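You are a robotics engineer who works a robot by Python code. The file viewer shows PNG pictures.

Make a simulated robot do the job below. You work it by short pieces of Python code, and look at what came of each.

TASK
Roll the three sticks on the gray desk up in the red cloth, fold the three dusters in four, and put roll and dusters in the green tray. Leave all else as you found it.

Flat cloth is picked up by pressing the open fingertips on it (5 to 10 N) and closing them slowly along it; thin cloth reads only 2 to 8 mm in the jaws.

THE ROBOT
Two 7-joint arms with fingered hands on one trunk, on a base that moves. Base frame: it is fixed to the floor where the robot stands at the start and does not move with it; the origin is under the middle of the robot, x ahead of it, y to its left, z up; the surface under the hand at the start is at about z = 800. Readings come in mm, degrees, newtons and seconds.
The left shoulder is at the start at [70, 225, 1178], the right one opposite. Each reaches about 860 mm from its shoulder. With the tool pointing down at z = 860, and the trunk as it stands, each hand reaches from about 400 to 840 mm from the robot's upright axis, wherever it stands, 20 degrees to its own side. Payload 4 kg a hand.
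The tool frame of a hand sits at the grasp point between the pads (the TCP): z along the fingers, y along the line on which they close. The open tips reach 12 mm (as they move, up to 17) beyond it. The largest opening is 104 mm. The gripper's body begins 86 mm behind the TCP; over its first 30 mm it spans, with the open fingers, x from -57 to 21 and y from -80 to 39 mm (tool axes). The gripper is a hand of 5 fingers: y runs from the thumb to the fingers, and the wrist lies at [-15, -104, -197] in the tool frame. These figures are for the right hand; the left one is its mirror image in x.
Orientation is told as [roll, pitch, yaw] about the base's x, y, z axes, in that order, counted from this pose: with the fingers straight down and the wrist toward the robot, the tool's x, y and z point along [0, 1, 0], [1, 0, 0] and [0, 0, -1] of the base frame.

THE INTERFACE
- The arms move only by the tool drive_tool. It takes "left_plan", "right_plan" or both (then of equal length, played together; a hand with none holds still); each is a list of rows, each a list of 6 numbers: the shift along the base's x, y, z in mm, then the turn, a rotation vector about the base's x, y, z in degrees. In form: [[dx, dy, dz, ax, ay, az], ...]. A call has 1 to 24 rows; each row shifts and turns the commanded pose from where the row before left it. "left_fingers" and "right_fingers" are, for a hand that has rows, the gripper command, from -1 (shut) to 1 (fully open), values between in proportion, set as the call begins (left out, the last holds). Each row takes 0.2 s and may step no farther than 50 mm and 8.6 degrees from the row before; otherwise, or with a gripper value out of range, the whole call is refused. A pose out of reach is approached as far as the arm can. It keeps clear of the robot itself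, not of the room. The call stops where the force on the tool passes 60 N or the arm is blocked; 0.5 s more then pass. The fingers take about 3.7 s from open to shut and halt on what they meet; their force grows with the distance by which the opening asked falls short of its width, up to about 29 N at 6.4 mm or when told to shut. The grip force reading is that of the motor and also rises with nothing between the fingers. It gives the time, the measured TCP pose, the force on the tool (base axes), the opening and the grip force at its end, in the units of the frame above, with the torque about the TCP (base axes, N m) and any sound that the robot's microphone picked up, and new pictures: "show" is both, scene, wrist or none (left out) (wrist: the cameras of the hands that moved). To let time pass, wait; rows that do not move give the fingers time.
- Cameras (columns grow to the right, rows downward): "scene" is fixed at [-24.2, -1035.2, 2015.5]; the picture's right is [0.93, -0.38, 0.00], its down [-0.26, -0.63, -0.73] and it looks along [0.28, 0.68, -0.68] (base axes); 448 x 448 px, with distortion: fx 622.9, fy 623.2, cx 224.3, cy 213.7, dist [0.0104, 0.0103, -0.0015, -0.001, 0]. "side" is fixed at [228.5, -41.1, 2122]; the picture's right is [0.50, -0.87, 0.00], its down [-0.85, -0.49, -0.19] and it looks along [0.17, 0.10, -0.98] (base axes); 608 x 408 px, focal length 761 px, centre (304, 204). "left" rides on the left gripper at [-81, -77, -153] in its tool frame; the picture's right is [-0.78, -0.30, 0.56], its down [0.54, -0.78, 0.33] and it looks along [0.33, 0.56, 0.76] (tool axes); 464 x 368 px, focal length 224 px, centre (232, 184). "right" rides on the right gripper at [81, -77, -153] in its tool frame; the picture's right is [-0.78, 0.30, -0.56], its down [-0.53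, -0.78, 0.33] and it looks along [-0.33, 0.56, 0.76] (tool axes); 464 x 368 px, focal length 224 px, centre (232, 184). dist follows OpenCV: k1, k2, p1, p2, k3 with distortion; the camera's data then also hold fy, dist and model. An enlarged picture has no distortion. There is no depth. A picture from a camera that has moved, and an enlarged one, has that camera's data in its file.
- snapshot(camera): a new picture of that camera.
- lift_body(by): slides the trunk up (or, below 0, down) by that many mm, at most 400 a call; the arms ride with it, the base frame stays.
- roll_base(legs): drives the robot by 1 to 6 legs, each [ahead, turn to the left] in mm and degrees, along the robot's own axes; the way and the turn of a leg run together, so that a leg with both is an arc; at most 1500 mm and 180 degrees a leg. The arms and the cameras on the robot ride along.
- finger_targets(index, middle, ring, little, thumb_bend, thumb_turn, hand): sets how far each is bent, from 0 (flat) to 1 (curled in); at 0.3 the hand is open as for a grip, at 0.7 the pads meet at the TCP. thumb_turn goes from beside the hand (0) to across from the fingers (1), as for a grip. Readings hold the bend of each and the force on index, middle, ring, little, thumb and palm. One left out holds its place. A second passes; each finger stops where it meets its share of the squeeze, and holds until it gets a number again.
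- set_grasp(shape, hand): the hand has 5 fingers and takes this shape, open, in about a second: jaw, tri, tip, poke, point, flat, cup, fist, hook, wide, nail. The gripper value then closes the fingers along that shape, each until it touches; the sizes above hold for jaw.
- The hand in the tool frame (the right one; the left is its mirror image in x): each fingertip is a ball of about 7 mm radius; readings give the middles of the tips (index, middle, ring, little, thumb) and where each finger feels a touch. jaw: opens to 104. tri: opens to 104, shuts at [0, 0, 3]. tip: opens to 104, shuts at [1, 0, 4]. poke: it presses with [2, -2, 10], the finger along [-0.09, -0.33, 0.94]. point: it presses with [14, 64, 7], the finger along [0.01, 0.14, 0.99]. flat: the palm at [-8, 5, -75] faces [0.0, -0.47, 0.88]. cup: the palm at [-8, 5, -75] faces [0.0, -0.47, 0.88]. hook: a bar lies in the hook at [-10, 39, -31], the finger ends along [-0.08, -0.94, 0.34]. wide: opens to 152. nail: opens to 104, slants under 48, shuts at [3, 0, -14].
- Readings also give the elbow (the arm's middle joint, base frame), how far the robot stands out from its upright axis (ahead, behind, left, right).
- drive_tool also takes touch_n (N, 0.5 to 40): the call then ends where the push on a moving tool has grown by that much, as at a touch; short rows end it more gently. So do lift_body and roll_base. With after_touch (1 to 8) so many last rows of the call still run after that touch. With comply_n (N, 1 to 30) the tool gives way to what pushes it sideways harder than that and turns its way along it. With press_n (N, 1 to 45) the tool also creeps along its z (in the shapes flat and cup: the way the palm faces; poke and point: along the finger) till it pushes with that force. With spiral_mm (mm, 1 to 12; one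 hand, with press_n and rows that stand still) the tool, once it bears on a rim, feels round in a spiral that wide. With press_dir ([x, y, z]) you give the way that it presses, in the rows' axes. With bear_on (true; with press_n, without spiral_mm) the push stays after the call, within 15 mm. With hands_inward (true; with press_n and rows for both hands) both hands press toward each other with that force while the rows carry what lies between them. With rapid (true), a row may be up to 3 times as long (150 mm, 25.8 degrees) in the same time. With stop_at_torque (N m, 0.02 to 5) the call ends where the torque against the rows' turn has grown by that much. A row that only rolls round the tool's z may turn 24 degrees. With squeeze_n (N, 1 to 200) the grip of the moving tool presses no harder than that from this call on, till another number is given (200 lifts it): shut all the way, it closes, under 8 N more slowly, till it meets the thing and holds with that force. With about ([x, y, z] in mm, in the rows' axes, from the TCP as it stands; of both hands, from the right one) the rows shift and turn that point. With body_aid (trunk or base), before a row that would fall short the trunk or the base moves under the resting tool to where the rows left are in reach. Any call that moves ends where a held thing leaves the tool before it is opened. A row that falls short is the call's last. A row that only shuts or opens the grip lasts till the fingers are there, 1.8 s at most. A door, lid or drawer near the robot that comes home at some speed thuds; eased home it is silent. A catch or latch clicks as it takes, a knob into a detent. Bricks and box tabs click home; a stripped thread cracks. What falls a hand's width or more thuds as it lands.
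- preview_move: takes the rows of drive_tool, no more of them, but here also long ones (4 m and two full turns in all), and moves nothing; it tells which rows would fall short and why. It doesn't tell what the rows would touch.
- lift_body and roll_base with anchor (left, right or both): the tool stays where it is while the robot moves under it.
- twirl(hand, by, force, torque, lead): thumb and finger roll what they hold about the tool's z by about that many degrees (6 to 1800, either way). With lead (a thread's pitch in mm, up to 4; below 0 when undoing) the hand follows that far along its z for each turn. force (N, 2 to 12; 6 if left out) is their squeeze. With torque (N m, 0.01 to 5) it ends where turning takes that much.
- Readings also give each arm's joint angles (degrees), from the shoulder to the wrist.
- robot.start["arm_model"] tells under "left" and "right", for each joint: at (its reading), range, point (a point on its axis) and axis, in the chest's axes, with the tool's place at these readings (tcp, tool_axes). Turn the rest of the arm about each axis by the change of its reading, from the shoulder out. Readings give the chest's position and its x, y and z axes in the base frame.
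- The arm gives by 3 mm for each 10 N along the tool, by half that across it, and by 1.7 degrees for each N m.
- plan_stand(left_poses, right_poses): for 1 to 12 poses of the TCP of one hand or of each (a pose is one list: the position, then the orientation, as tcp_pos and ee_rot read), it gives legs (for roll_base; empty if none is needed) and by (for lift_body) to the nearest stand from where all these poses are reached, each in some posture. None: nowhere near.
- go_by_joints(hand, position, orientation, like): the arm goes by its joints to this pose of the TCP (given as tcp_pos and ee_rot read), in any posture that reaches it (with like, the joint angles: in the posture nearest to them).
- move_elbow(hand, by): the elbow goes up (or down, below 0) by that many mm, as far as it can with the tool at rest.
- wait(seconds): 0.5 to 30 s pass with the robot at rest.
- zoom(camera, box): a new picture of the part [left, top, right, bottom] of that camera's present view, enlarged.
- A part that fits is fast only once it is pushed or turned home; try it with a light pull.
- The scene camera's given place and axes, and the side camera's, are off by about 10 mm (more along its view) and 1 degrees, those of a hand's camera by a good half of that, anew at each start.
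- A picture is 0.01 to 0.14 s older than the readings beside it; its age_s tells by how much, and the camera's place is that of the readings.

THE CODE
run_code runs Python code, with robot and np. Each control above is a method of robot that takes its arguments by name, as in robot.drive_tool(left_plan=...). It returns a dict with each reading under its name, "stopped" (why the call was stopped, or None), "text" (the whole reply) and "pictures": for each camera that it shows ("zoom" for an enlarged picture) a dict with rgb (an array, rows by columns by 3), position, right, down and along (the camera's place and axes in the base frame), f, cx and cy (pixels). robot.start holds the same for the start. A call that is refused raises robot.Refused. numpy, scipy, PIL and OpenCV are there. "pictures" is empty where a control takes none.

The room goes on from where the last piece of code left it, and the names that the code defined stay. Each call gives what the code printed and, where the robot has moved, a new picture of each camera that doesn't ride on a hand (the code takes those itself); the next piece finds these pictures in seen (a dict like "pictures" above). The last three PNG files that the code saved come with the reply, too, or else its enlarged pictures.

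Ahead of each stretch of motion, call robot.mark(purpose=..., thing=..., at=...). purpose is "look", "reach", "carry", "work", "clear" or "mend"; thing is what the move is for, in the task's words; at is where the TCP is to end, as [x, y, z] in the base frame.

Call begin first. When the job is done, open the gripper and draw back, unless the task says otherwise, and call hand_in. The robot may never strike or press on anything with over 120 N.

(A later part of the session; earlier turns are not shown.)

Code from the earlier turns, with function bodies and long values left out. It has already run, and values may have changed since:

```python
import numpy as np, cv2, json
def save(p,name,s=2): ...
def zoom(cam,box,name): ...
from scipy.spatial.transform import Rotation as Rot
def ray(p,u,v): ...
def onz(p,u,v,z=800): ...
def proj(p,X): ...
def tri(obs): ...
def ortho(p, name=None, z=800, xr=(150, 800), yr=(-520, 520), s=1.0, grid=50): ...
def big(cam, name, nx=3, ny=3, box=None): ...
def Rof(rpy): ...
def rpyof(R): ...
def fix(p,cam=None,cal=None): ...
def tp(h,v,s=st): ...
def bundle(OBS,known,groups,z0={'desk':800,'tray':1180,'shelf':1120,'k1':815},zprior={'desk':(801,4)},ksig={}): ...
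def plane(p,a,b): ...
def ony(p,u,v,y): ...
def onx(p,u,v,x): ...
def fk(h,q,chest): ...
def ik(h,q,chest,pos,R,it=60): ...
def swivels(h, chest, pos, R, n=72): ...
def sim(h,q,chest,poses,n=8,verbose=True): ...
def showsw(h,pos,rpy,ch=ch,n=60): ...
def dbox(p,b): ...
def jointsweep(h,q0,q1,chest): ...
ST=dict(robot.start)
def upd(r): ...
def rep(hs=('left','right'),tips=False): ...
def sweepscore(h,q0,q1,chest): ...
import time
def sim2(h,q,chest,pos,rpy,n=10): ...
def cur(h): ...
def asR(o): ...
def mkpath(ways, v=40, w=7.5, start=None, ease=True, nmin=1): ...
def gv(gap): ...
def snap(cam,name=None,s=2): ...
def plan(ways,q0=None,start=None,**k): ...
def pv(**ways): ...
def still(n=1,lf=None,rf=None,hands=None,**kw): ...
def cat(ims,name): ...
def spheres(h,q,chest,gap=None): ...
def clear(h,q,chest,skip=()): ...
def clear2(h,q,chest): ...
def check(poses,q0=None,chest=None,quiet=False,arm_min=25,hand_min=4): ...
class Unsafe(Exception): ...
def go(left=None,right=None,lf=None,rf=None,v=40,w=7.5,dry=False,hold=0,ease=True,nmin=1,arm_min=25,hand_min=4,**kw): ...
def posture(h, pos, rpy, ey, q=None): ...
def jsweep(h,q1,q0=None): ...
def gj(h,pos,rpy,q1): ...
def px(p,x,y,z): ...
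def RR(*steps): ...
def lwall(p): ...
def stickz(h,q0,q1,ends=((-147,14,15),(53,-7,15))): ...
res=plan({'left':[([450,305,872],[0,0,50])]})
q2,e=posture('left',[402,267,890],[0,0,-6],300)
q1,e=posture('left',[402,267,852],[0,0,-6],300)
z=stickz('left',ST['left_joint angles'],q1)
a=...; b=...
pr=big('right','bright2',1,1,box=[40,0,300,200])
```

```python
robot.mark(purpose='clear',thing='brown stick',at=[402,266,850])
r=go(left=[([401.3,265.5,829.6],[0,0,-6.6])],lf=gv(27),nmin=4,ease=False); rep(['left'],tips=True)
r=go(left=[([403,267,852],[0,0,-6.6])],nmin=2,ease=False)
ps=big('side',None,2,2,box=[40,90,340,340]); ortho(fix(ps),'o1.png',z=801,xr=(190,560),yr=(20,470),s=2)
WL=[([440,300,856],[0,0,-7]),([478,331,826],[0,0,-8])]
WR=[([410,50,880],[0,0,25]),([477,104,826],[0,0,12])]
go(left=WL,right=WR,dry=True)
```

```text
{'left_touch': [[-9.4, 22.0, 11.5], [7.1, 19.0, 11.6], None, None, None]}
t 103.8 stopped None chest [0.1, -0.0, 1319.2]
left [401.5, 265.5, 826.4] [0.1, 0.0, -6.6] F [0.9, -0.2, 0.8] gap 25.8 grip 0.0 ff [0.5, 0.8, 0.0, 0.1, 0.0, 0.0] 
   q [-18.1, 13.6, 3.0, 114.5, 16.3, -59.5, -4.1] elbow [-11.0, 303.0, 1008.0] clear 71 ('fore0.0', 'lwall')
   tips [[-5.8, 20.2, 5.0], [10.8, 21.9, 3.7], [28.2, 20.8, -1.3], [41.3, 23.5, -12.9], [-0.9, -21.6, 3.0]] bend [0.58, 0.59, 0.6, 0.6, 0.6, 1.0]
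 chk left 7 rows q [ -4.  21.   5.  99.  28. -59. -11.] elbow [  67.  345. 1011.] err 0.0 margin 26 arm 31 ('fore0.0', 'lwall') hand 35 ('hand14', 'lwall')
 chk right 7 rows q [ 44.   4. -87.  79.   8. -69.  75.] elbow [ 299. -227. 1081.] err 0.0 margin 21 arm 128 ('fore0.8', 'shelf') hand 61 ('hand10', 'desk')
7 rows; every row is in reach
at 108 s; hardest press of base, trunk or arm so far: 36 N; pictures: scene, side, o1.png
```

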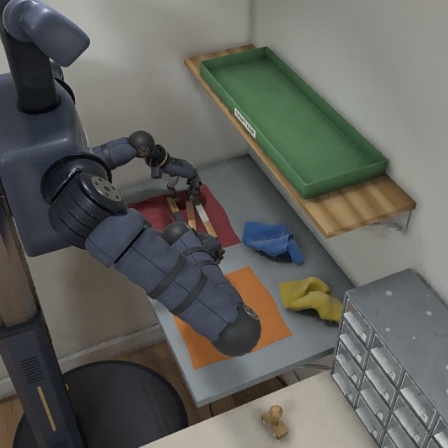

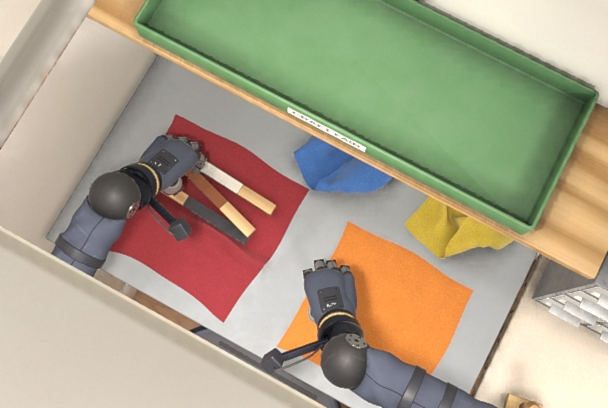

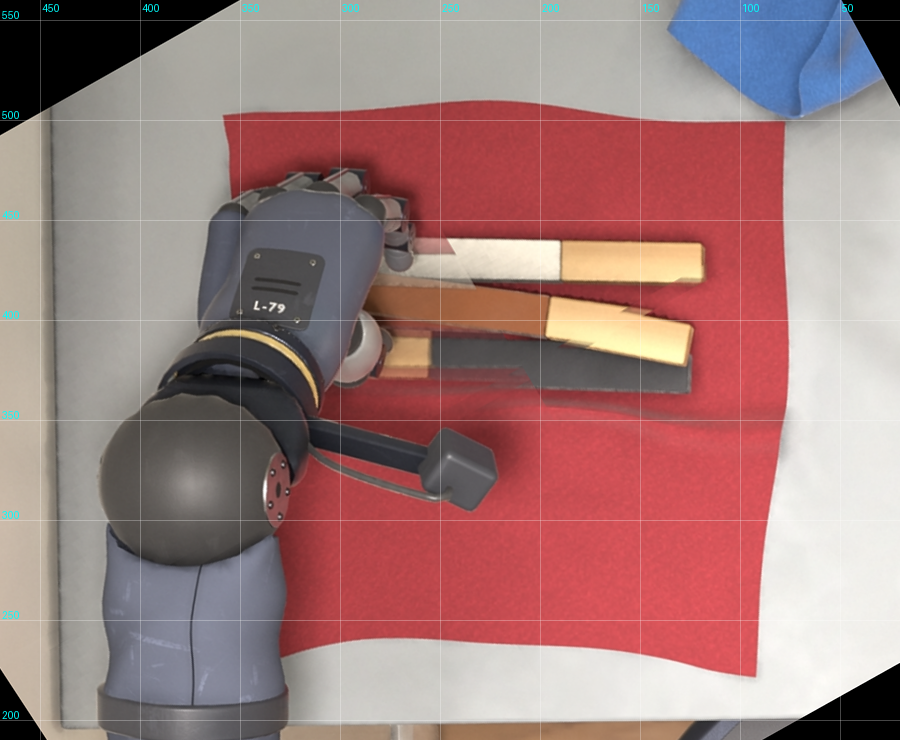

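```python
ims=[]
for i in range(3):
    p=robot.zoom(camera='side',box=[120,120,330,290]); q=dict(p['pictures']['zoom']); q['cam']='side'; print(p.get('time'))
    ims.append(ortho(fix(q),None,z=810,xr=(280,520),yr=(60,380),s=1.5)); time.sleep(0.7)
cat(ims,'o1.png')
pl=big('left','bleft2',1,1); save(pl,'bleft2.png',2); pr=big('right','bright2',1,1,box=[40,0,300,200]); save(pr,'bright2.png',2)
```

```text
None
None
None
at 113 s; hardest press of base, trunk or arm so far: 36 N; pictures: o1.png, bleft2.png, bright2.png
```

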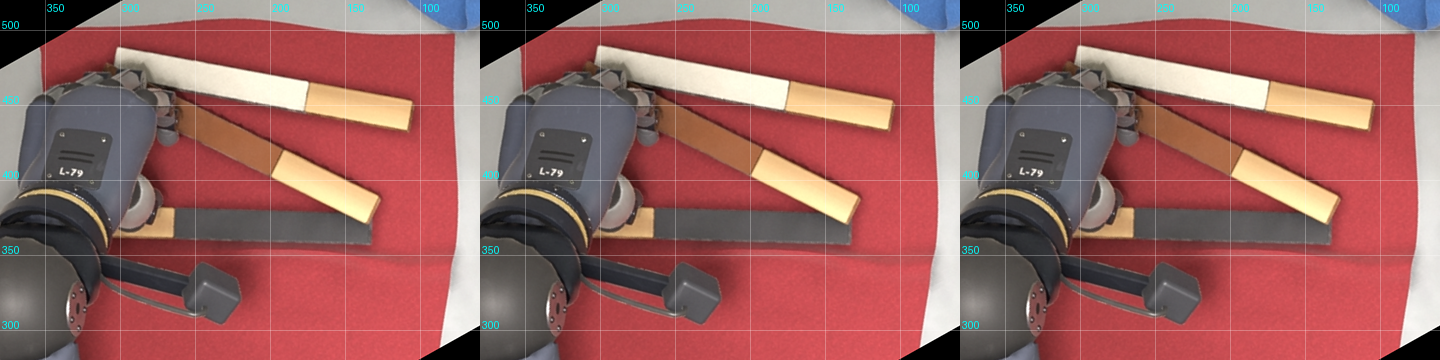

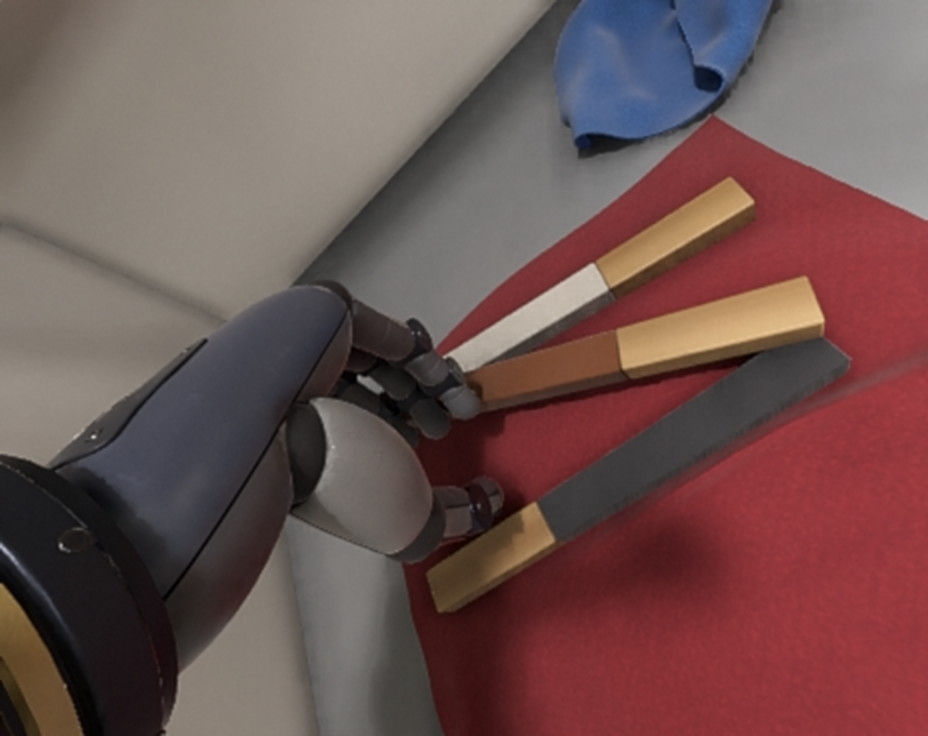

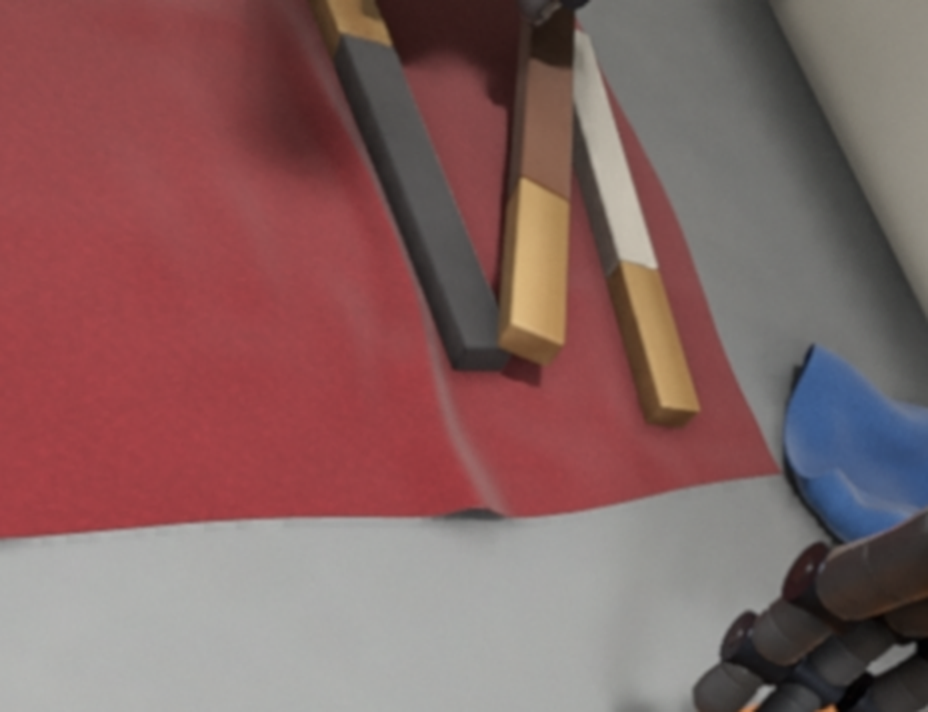

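```python
ps=big('side','bside2',1,1,box=[120,130,300,260]); save(ps,'bside2.png',1.6)
pl=big('left','bleft2',2,2); fpl=fix(pl); fpr=fix(pr)
print('brown right end',tri([(fpl,807,277),(fpr,563/2,346/2)]),tri([(fpl,823,321),(fpr,502/2,328/2)]))
print('brown junction',tri([(fpl,614,330),(fpr,570/2,200/2)]),tri([(fpl,621,369),(fpr,521/2,179/2)]))
ortho(fix(ps),'o1.png',z=815,xr=(300,520),yr=(60,380),s=3)
```

```text
brown right end (array([387.2, 126.3, 827.1]), [0.6, 0.6]) (array([369.9, 134.9, 824.8]), [1.4, 1.4])
brown junction (array([418.1, 188.3, 829.2]), [0.9, 0.9]) (array([401.6, 196.8, 827.5]), [0.3, 0.3])
at 113 s; hardest press of base, trunk or arm so far: 36 N; pictures: bside2.png, bleft2.png, o1.png
```

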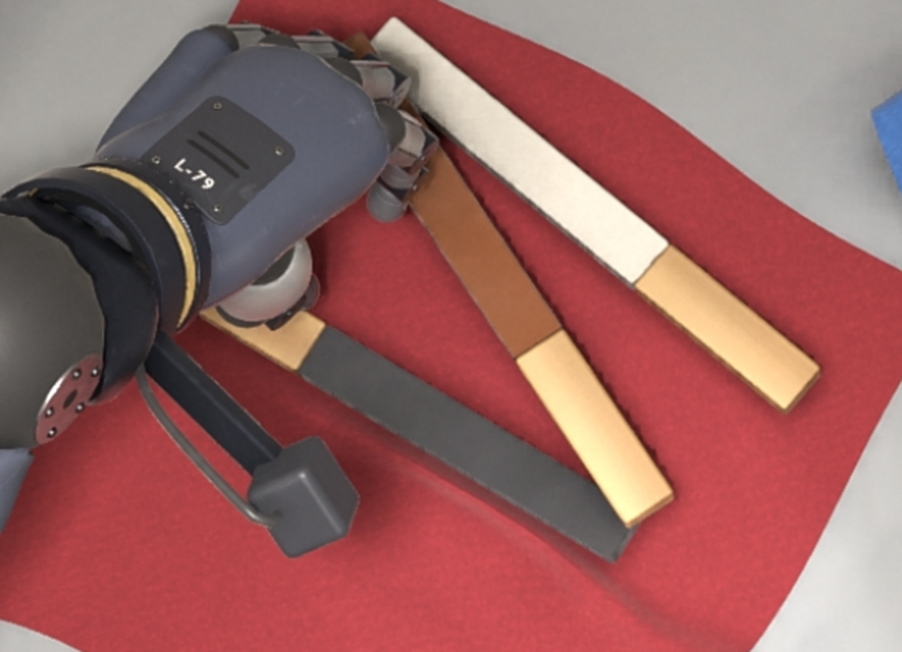

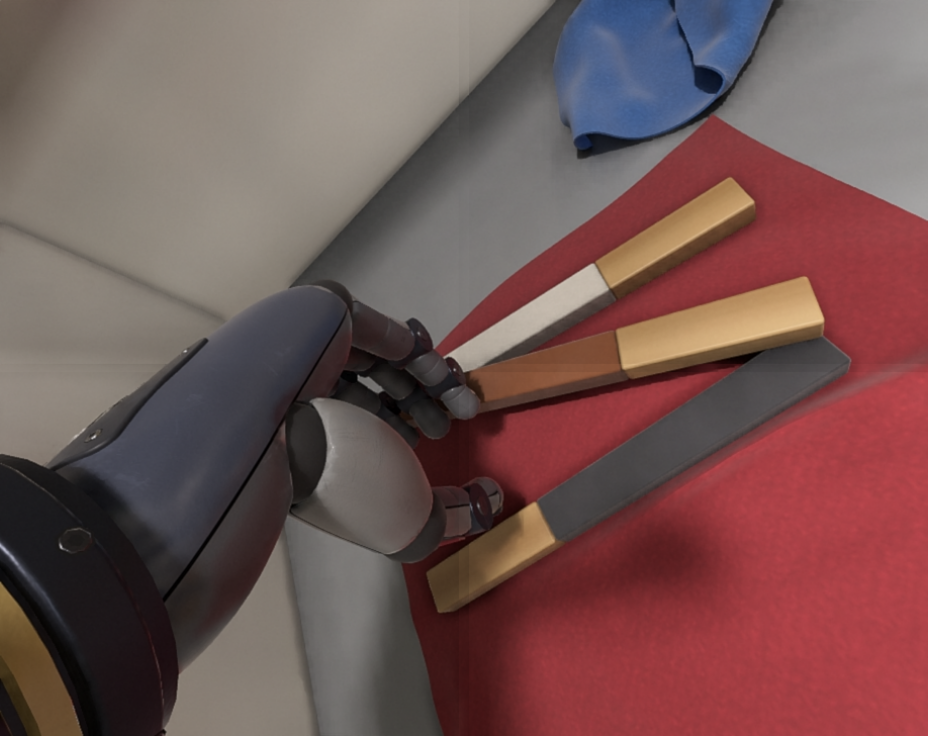

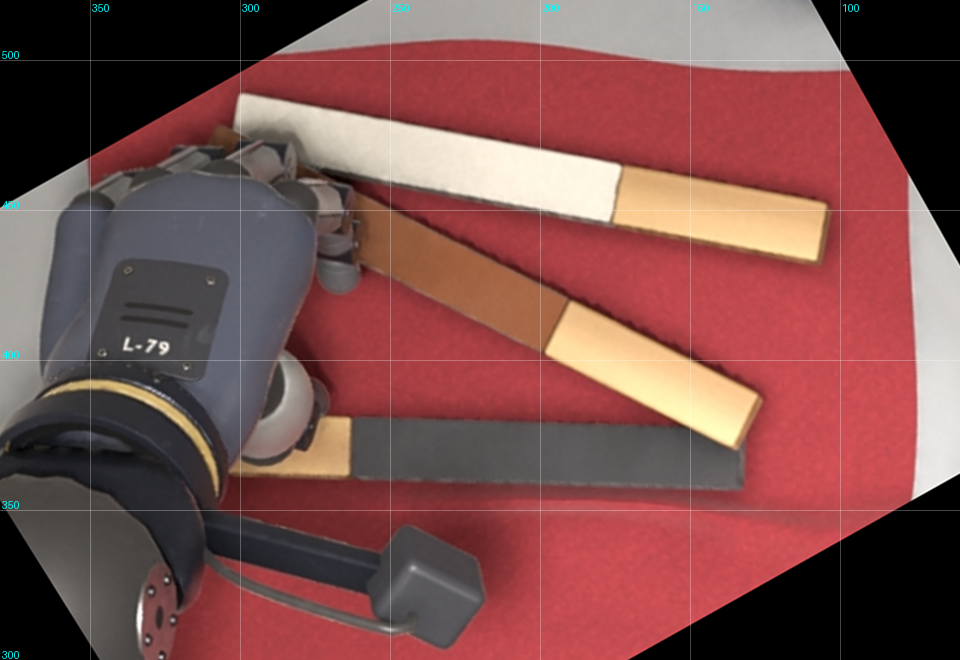

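```python
robot.mark(purpose='mend',thing='brown stick',at=[424,220,829])
q1,e=posture('left',[424,220,848],[0,0,-29],290); a,b=jsweep('left',q1)
if a>25 and b>5 and e<1:
    r=gj('left',[424,220,848],[0,0,-29],q1); rep(['left'])
    ps=big('side',None,1,1,box=[120,130,300,260]); pl=big('left','bleft2',1,1)
    a=ortho(fix(pl),None,z=828,xr=(300,520),yr=(60,380),s=2); b=ortho(fix(ps),None,z=828,xr=(300,520),yr=(60,380),s=2)
    cat([a,b],'o1.png')
```

```text
jsweep left [-10.  11.   3. 112.  29. -69. -28.] elbow [ 33. 290. 997.] arm 66 ('fore0.0', 'lwall') hand 83 ('hand10', 'desk') mid [412. 245. 848.] zmin 848.0
t 114.4 stopped None chest [-0.2, 0.1, 1319.2]
left [423.6, 219.6, 847.6] [0.1, -0.1, -28.9] F [0.6, 0.8, -0.6] gap 26.8 grip 0.0 ff [0.0, 0.0, 0.0, 0.1, 0.0, 0.1] 
   q [-10.2, 12.7, 1.4, 112.6, 29.1, -68.5, -26.7] elbow [32.0, 298.0, 999.0] clear 77 ('fore0.0', 'lwall')
at 114 s; hardest press of base, trunk or arm so far: 36 N; pictures: scene, side, bleft2.png, o1.png
```

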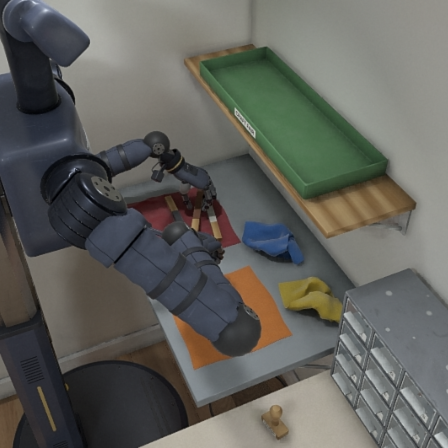

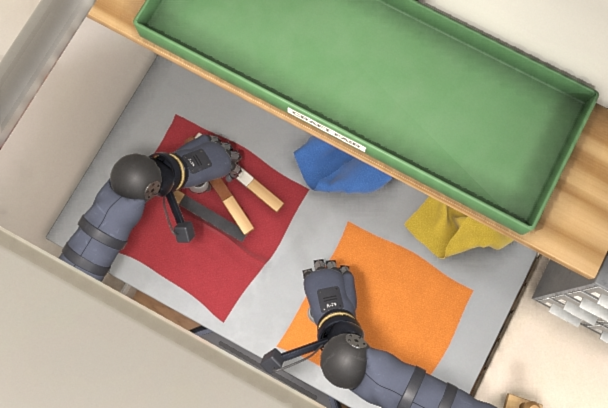

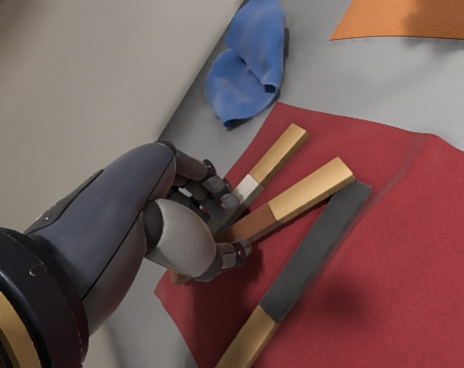

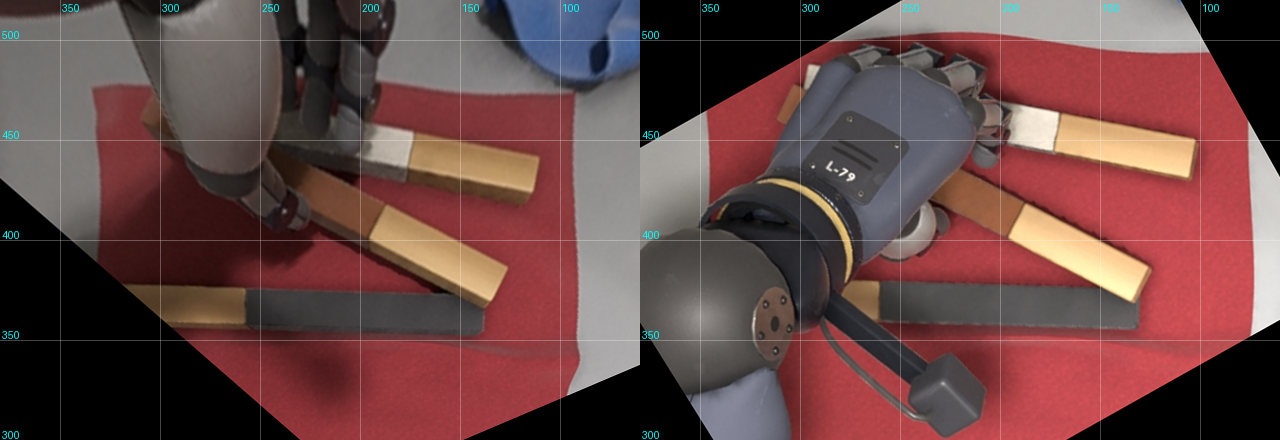

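```python
r=go(left=[([423,219,829.3],[0,0,-29])],v=10,ease=False)
r=still(1,lf=-1,squeeze_n=18); rep(['left'],tips=True)
if ST['left_grasp_force']>10 and ST['left_finger_gap']>8:
    r=go(left=[([422,219,842],[0,2,-27]),([402,223,838],RR(('z',-4),('y',20)))],v=20); rep(['left'])
ps=big('side',None,1,1,box=[120,130,300,260]); pl=big('left','bleft2',2,2)
a=ortho(fix(pl),None,z=836,xr=(300,520),yr=(60,380),s=2); b=ortho(fix(ps),None,z=836,xr=(300,520),yr=(60,380),s=2)
cat([a,b],'o1.png')
```

```text
{'left_mean force': [0.61, 0.1, 0.47], 'left_touch': [[-5.4, 12.6, 4.2], [10.3, 9.5, 3.8], [27.6, 6.1, -0.2], None, [-0.1, -8.6, 2.9]], 'right_mean force': [0.99, -0.14, 1.12], 'hardest press of base, trunk or arm so far': '36 N', 'stops so far': 1}
t 116.6 stopped None chest [0.2, -0.0, 1319.2]
left [423.4, 219.7, 829.1] [0.1, 0.0, -28.9] F [0.6, 0.1, 0.4] gap 14.2 grip 17.9 ff [11.2, 3.7, 2.1, 0.0, 17.0, 0.1] 
   q [-10.7, 12.6, 0.9, 109.6, 29.2, -65.3, -27.9] elbow [30.0, 297.0, 999.0] clear 78 ('fore0.0', 'lwall')
   tips [[-4.9, 16.0, 4.4], [11.8, 13.4, 2.3], [27.6, 13.3, -0.9], [43.3, 11.2, -12.7], [-1.2, -13.7, 3.4]] bend [0.63, 0.65, 0.66, 0.69, 0.65, 1.0]
{'left_touch': [[-5.8, 10.5, 4.5], [10.3, 9.3, 3.1], [27.2, 7.4, 0.3], None, [-0.2, -9.2, 3.0]]}
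t 118.3 stopped None chest [0.3, 0.2, 1318.9]
left [402.3, 223.2, 838.0] [-1.8, 20.1, -4.5] F [1.6, -1.7, -0.1] gap 13.9 grip 18.1 ff [10.6, 3.6, 2.4, 0.1, 16.3, 0.0] 
   q [-2.8, 13.7, -6.7, 110.0, 13.2, -88.1, 7.5] elbow [74.0, 301.0, 997.0] clear 75 ('fore0.0', 'lwall')
at 118 s; hardest press of base, trunk or arm so far: 36 N; pictures: scene, side, bleft2.png, o1.png
```

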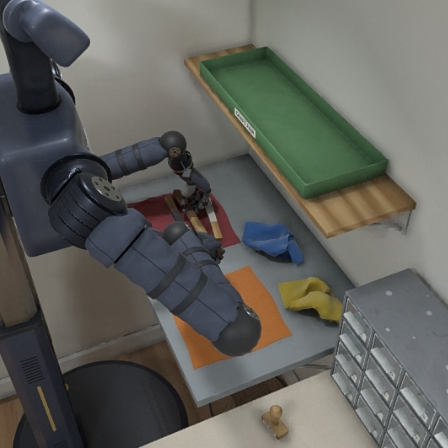

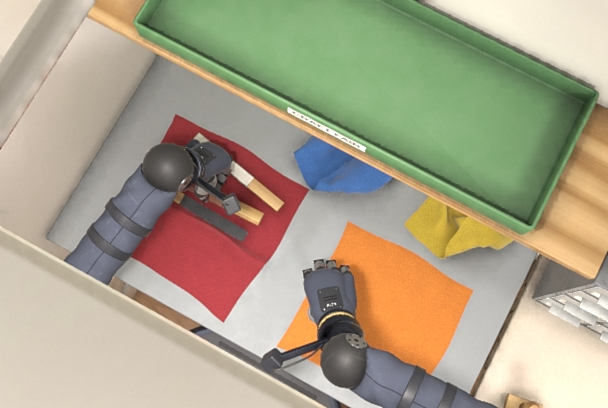

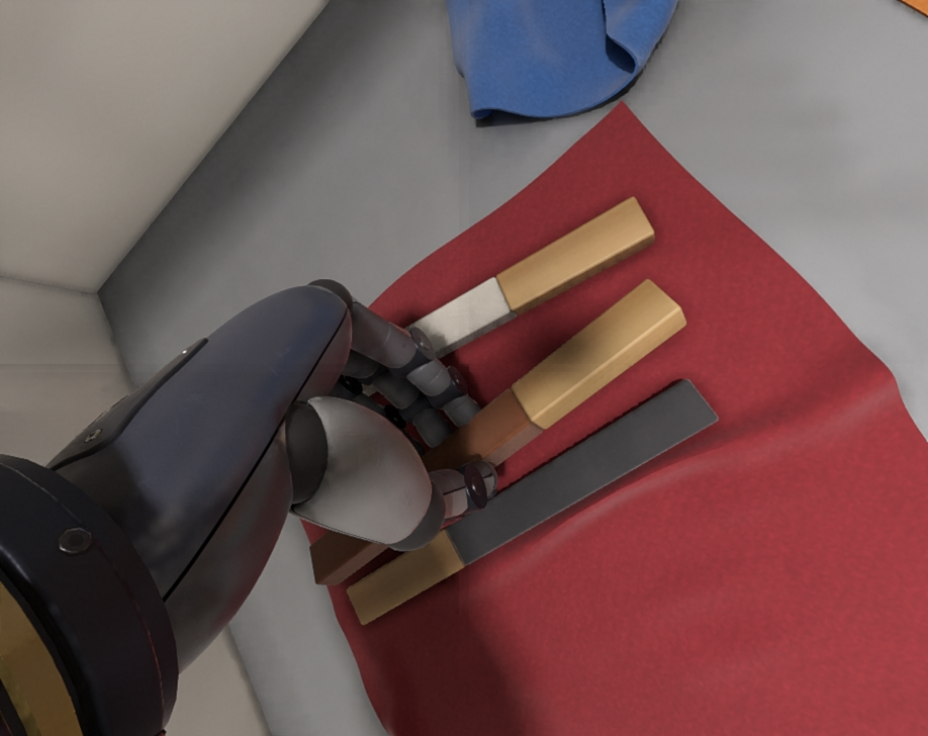

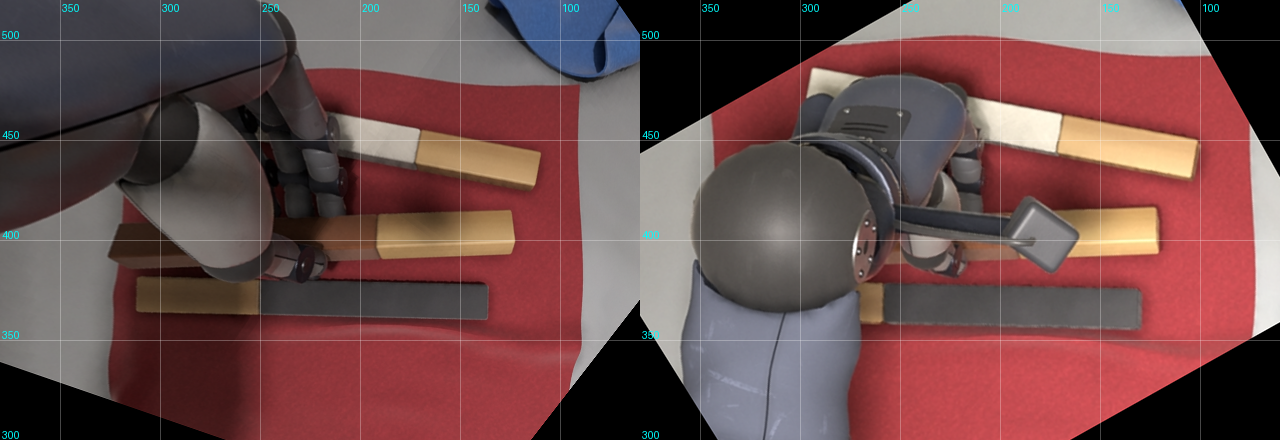

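```python
Rp=Rot.from_euler('z',-3.3,degrees=True).as_matrix()@RR(('z',-4),('y',20))
r=go(left=[([398.5,223,823.7],Rp)],nmin=3,ease=False)
robot.mark(purpose='clear',thing='brown stick',at=[402,223,845])
r=still(1,lf=gv(28)); rep(['left'],tips=True)
ps=big('side',None,1,1,box=[120,130,300,260]); pl=big('left','bleft2',2,2)
a=ortho(fix(pl),None,z=814,xr=(300,520),yr=(60,380),s=2); b=ortho(fix(ps),None,z=814,xr=(300,520),yr=(60,380),s=2)
cat([a,b],'o1.png')
```

```text
{'left_touch': [[-6.0, 10.9, 3.6], [11.3, 9.2, 3.1], [27.0, 7.4, -0.1], None, [-0.5, -10.6, 3.0]]}
{'left_mean force': [0.79, -0.84, 0.52], 'right_mean force': [1.16, 0.11, 1.06], 'hardest press of base, trunk or arm so far': '36 N', 'stops so far': 1}
t 120.5 stopped None chest [0.2, -0.0, 1318.9]
left [397.9, 222.4, 824.3] [-1.4, 20.0, -7.4] F [0.8, -0.8, 0.7] gap 25.3 grip 0.1 ff [0.0, 0.0, 0.0, 0.0, 0.0, 0.0] 
   q [-3.8, 14.4, -7.6, 108.5, 13.9, -85.3, 5.1] elbow [68.0, 304.0, 998.0] clear 71 ('fore0.0', 'lwall')
   tips [[-6.3, 21.4, 4.0], [10.0, 21.5, 3.9], [26.9, 22.1, 0.4], [42.6, 22.8, -13.4], [0.2, -22.0, 2.9]] bend [0.59, 0.59, 0.59, 0.6, 0.6, 1.0]
at 121 s; hardest press of base, trunk or arm so far: 36 N; pictures: scene, side, bleft2.png, o1.png
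```

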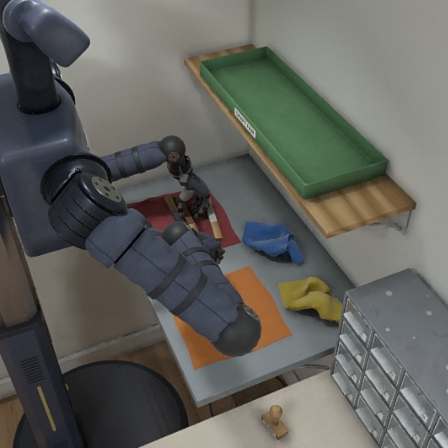

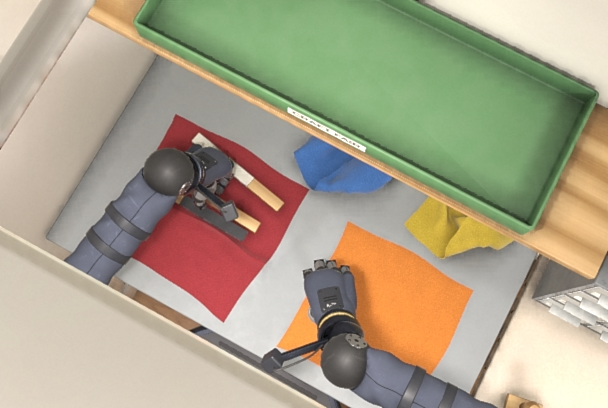

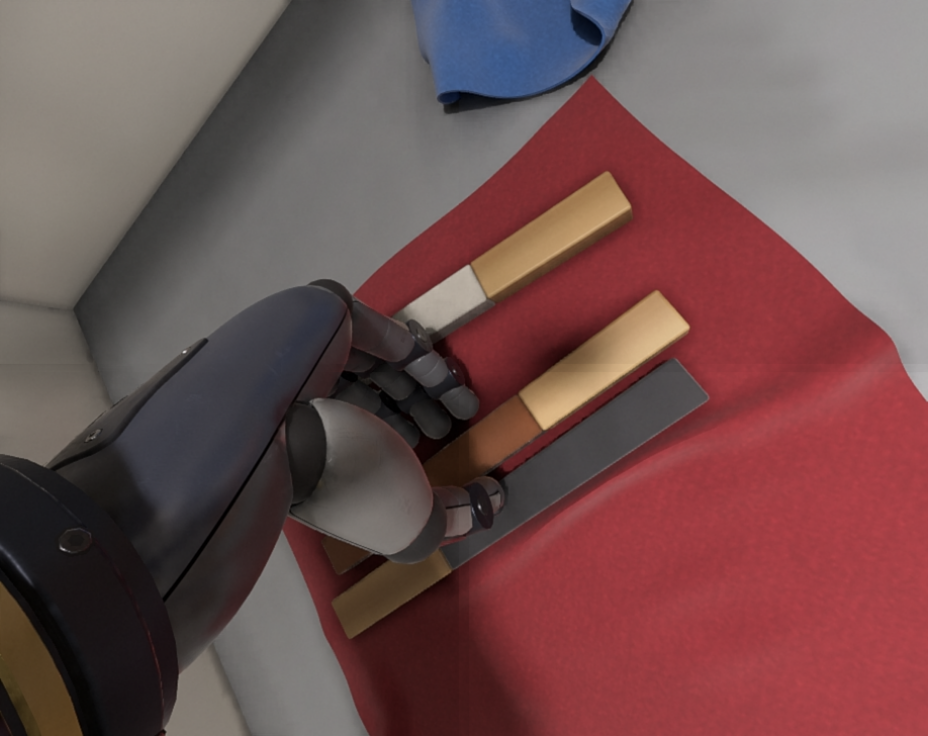

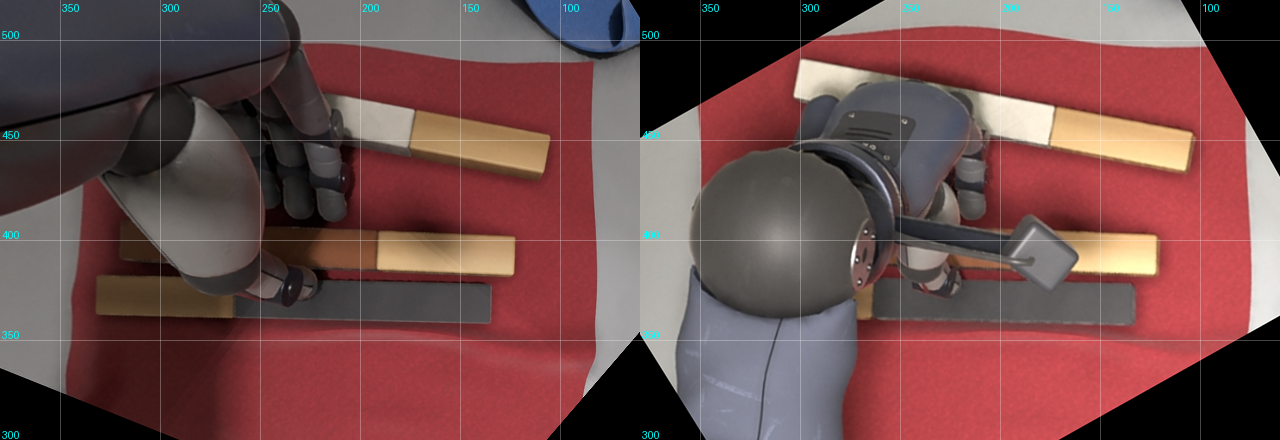

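```python
robot.mark(purpose='mend',thing='silver stick',at=[462,203,816])
r=go(left=[([403,221,842],[0,15,-8]),([452,206,842],[0,2,-13]),([462.5,203.5,830],[0,0,-13.5]),([462.5,203.5,816],[0,0,-13.5])],v=22,lf=gv(31))
r=still(1,lf=-1,squeeze_n=18); rep(['left'],tips=True)
if ST['left_grasp_force']>10 and ST['left_finger_gap']>8:
    r=go(left=[([460,204,832],[0,2,-13]),([424,220,836],RR(('z',-6.5),('y',20)))],v=20); rep(['left'])
ps=big('side',None,1,1,box=[120,130,300,260]); pl=big('left','bleft2',2,2)
a=ortho(fix(pl),None,z=834,xr=(300,520),yr=(60,380),s=2); b=ortho(fix(ps),None,z=834,xr=(300,520),yr=(60,380),s=2)
cat([a,b],'o1.png')
```

```text
{'left_mean force': [-0.08, -0.09, -0.8], 'left_touch': [[-5.9, 9.6, 5.3], [9.7, 6.1, 3.3], [26.8, 3.7, 0.9], None, [-1.5, -11.6, 3.3]], 'right_mean force': [1.24, 0.07, 0.99], 'hardest press of base, trunk or arm so far': '36 N', 'stops so far': 1}
t 123.6 stopped None chest [0.0, -0.0, 1318.9]
left [462.4, 203.4, 816.1] [0.0, 0.0, -13.7] F [-0.4, 0.2, -0.6] gap 10.2 grip 18.5 ff [10.7, 3.8, 2.9, 0.0, 17.8, 0.0] 
   q [-5.3, 14.6, -9.3, 104.3, 14.4, -59.3, -1.4] elbow [60.0, 305.0, 998.0] clear 71 ('fore0.0', 'lwall')
   tips [[-6.8, 13.3, 5.1], [11.1, 12.0, 3.2], [28.1, 8.4, 0.6], [41.9, 7.1, -13.8], [-0.6, -17.1, 3.1]] bend [0.65, 0.67, 0.68, 0.71, 0.63, 1.0]
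{'left_touch': [[-4.4, 9.0, 5.1], [10.1, 5.6, 4.6], [26.9, 4.2, 0.9], None, [0.2, -11.8, 3.1]]}
t 125.3 stopped None chest [0.2, 0.1, 1318.9]
left [424.5, 220.7, 836.2] [-2.1, 19.7, -6.8] F [1.0, -1.2, -0.7] gap 9.4 grip 18.0 ff [11.1, 3.3, 3.0, 0.0, 17.6, 0.0] 
   q [0.9, 14.0, -7.8, 105.8, 14.8, -86.9, 5.7] elbow [95.0, 302.0, 999.0] clear 74 ('fore0.0', 'lwall')
at 125 s; hardest press of base, trunk or arm so far: 36 N; pictures: scene, side, bleft2.png, o1.png
```

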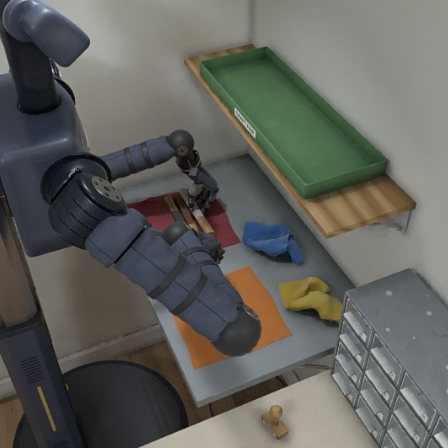

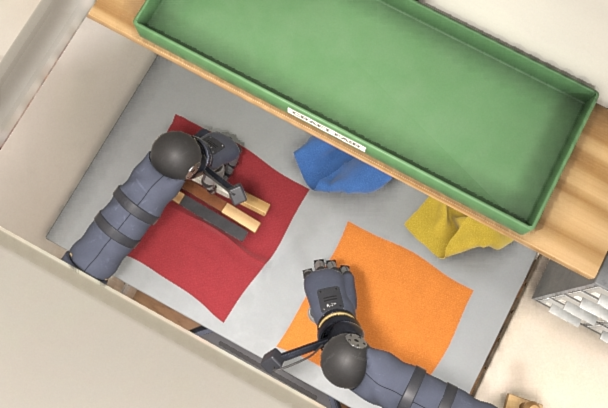

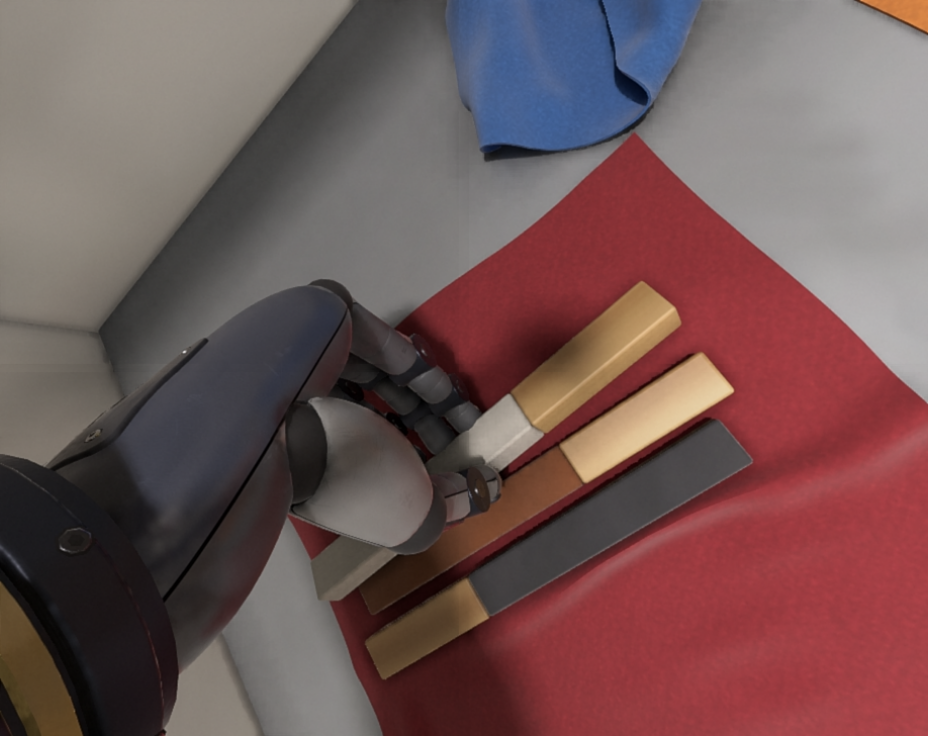

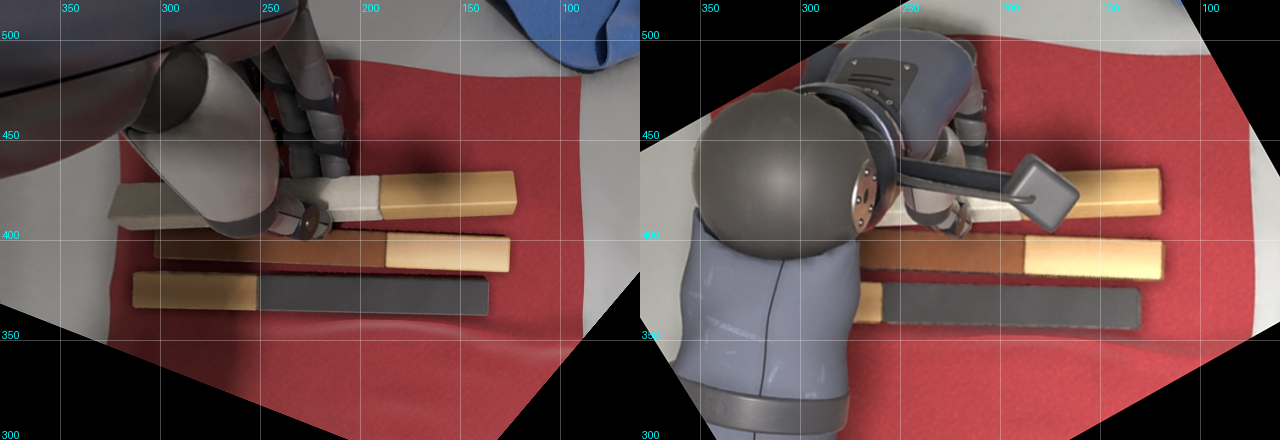

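```python
Rp=Rot.from_euler('z',-3.9,degrees=True).as_matrix()@RR(('z',-6.5),('y',20))
r=go(left=[([422.8,220.7,823.7],Rp)],nmin=3,ease=False)
robot.mark(purpose='clear',thing='silver stick',at=[428,225,845])
r=still(1,lf=gv(27)); rep(['left'],tips=True)
ps=big('side',None,1,1,box=[120,130,300,260]); pl=big('left','bleft2',2,2)
a=ortho(fix(pl),None,z=814,xr=(300,520),yr=(60,380),s=2); b=ortho(fix(ps),None,z=814,xr=(300,520),yr=(60,380),s=2)
cat([a,b],'o1.png')
```

```text
{'left_touch': [[-4.6, 9.0, 5.2], [11.1, 7.4, 3.5], [26.6, 3.5, 1.6], None, [-0.6, -12.5, 2.3]]}
{'left_mean force': [0.97, -0.21, 1.32], 'right_mean force': [1.15, -0.02, 0.97], 'hardest press of base, trunk or arm so far': '36 N', 'stops so far': 1}
t 127.5 stopped None chest [0.1, -0.0, 1318.9]
left [422.2, 220.0, 823.3] [-2.5, 19.8, -10.7] F [0.9, -0.2, 1.4] gap 27.0 grip 0.0 ff [0.0, 0.0, 0.1, 0.0, 0.0, 0.1] 
   q [0.6, 14.9, -8.5, 103.7, 16.8, -84.5, 2.4] elbow [93.0, 307.0, 999.0] clear 69 ('fore0.0', 'lwall')
   tips [[-5.6, 21.5, 4.1], [10.5, 21.1, 3.9], [28.1, 20.9, 0.8], [42.8, 23.5, -12.2], [0.1, -21.8, 3.0]] bend [0.59, 0.59, 0.59, 0.6, 0.59, 1.0]
at 128 s; hardest press of base, trunk or arm so far: 36 N; pictures: scene, side, bleft2.png, o1.png
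```

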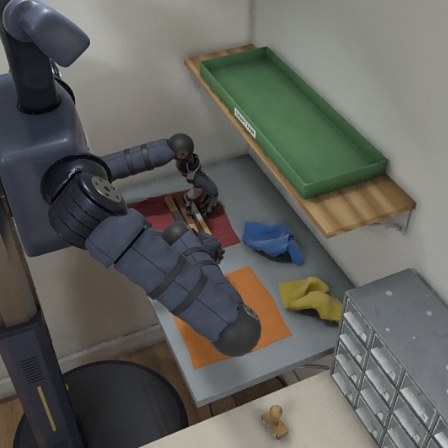

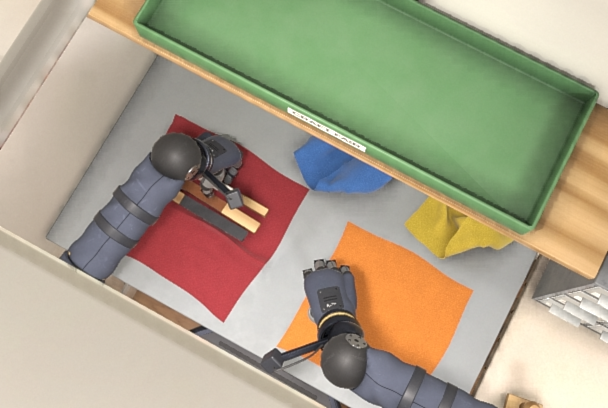

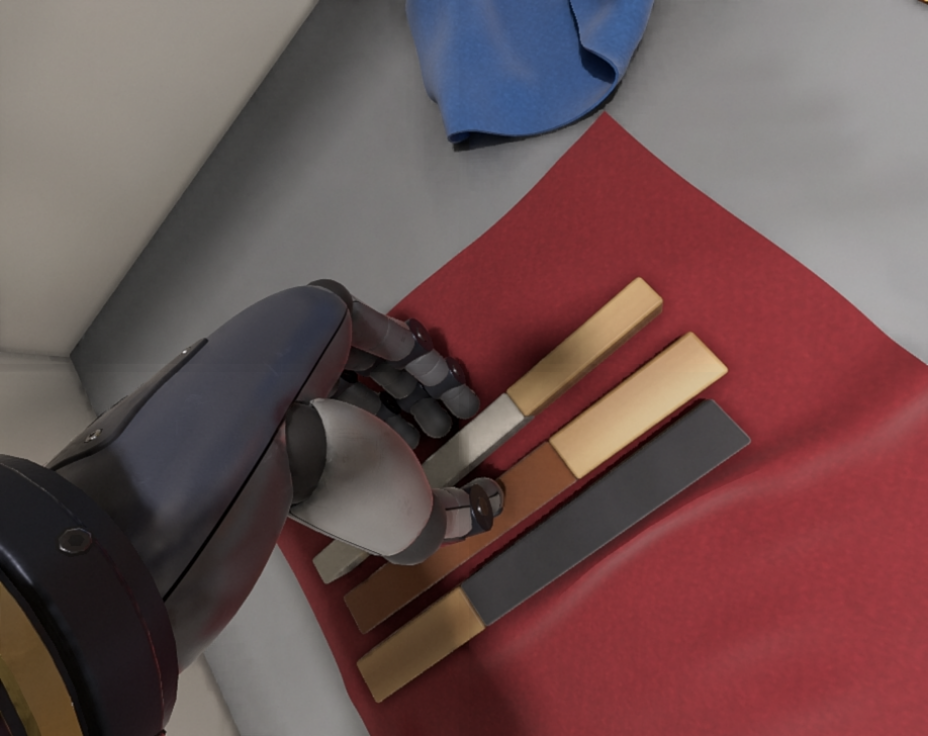

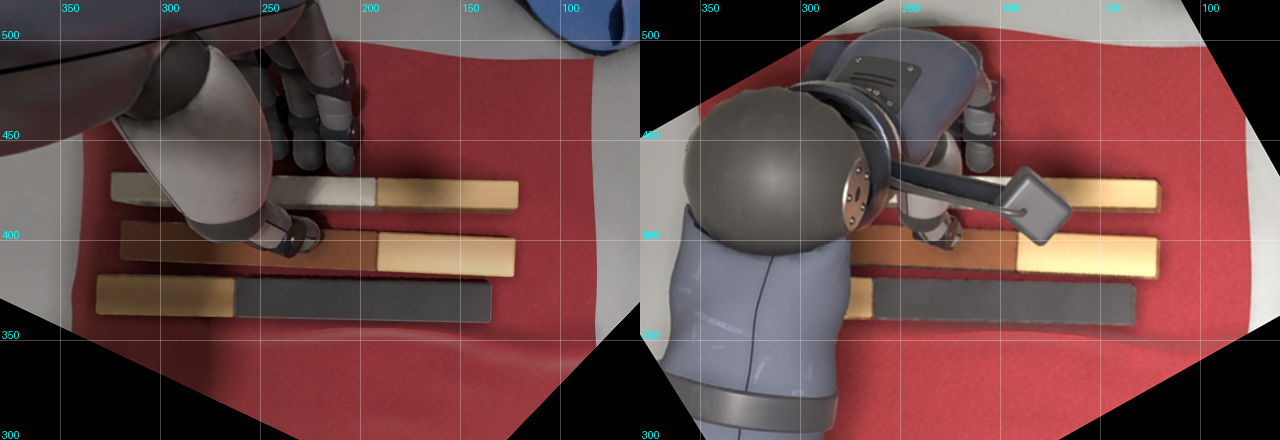

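```python
WL=[([428,224,846],[0,15,-9]),([465,300,848],[0,3,-3]),([477,331,824],[0,0,-2])]
WR=[([350,-10,880],[0,0,36]),([450,80,860],[0,0,22]),([474,103,824],[0,0,16])]
go(left=WL,right=WR,dry=True)
WL2=WL+[([462,331,812],[0,0,-2]),([425,331,845],RR(('z',-2),('y',-10))),([385,331,830],RR(('z',-2),('y',-30)))]
WR2=WR+[([459,103,812],[0,0,16]),([425,103,845],RR(('z',16),('y',-10))),([385,103,830],RR(('z',16),('y',-30)))]
go(left=WL2,right=WR2,dry=True)
```

```text
chk left 7 rows q [ -5.  21.   4. 100.  22. -58.  -2.] elbow [  63.  343. 1010.] err 0.0 margin 31 arm 33 ('fore0.0', 'lwall') hand 46 ('hand14', 'lwall')
 chk right 7 rows q [ 44.   5. -88.  81.  10. -66.  72.] elbow [ 301. -235. 1083.] err 0.0 margin 21 arm 123 ('fore0.8', 'shelf') hand 59 ('hand10', 'desk')
7 rows; every row is in reach
 chk left 11 rows q [-36.  21.   7. 108.  30.  -6. -10.] elbow [ -94.  344. 1058.] err 0.0 margin 30 arm 30 ('fore0.0', 'lwall') hand 39 ('hand10', 'desk')
 chk right 11 rows q [  33.    5. -105.   90.  -36.  -84.   93.] elbow [ 245. -236. 1039.] err 0.0 margin 21 arm 121 ('fore0.8', 'shelf') hand 40 ('hand10', 'desk')
11 rows; every row is in reach
at 128 s; hardest press of base, trunk or arm so far: 36 N; pictures: scene, side
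```

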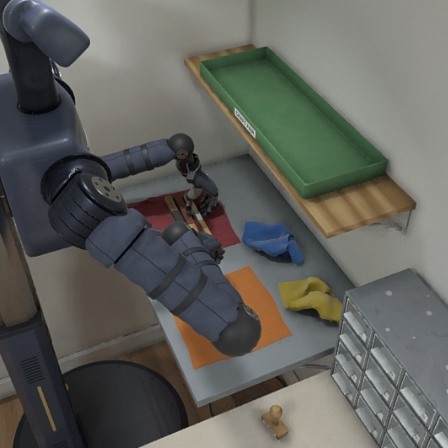

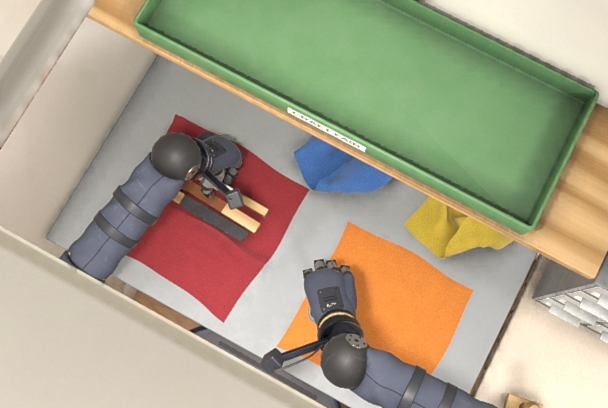

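```python
robot.mark(purpose='reach',thing='far edge of the red cloth',at=[476,331,812])
WL=[([428,224,846],[0,15,-9]),([465,300,848],[0,3,-3]),([476,331,819],[0,0,-1])]
WR=[([350,-10,880],[0,0,36]),([450,80,860],[0,0,20]),([472,103,819],[0,0,12])]
r=go(left=WL,right=WR,rf=gv(27),v=32); rep(tips=True)
ps=big('side',None,2,2,box=[40,60,340,310]); pl=big('left','bleft2',2,2); pr=big('right','bright2',2,2)
ortho(fix(ps),'o1.png',z=801,xr=(190,560),yr=(20,470),s=2)
```

```text
t 129.6 stopped None chest [0.2, -0.3, 1319.4]
left [476.0, 331.3, 818.6] [-0.1, 0.2, -1.3] F [0.1, 0.6, -0.5] gap 26.2 grip 0.1 ff [0.0, 0.0, 0.1, 0.0, 0.0, 0.0] 
   q [-5.2, 20.5, 3.5, 99.1, 21.8, -57.7, -1.6] elbow [62.0, 341.0, 1010.0] clear 34 ('fore0.0', 'lwall')
   tips [[-5.6, 21.5, 4.1], [10.5, 21.1, 3.9], [28.7, 20.1, -0.7], [43.1, 23.3, -11.9], [0.1, -21.8, 3.0]] bend [0.59, 0.59, 0.6, 0.6, 0.6, 1.0]
right [472.0, 102.8, 819.4] [0.3, 0.1, 11.9] F [0.6, -0.1, 1.7] gap 28.2 grip 0.0 ff [0.1, 0.0, 0.1, 0.0, 0.0, 0.0] 
   q [42.8, 4.1, -87.0, 79.5, 7.6, -68.6, 75.7] elbow [295.0, -229.0, 1078.0] clear 139 ('fore0.8', 'shelf')
   tips [[6.1, 19.5, 4.8], [-10.6, 21.3, 4.8], [-26.8, 21.3, -0.3], [-43.8, 24.4, -11.4], [-0.1, -22.4, 2.7]] bend [0.6, 0.6, 0.6, 0.59, 0.6, 1.0]
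at 130 s; hardest press of base, trunk or arm so far: 36 N; pictures: scene, side, bleft2.png, bright2.png, o1.png
```

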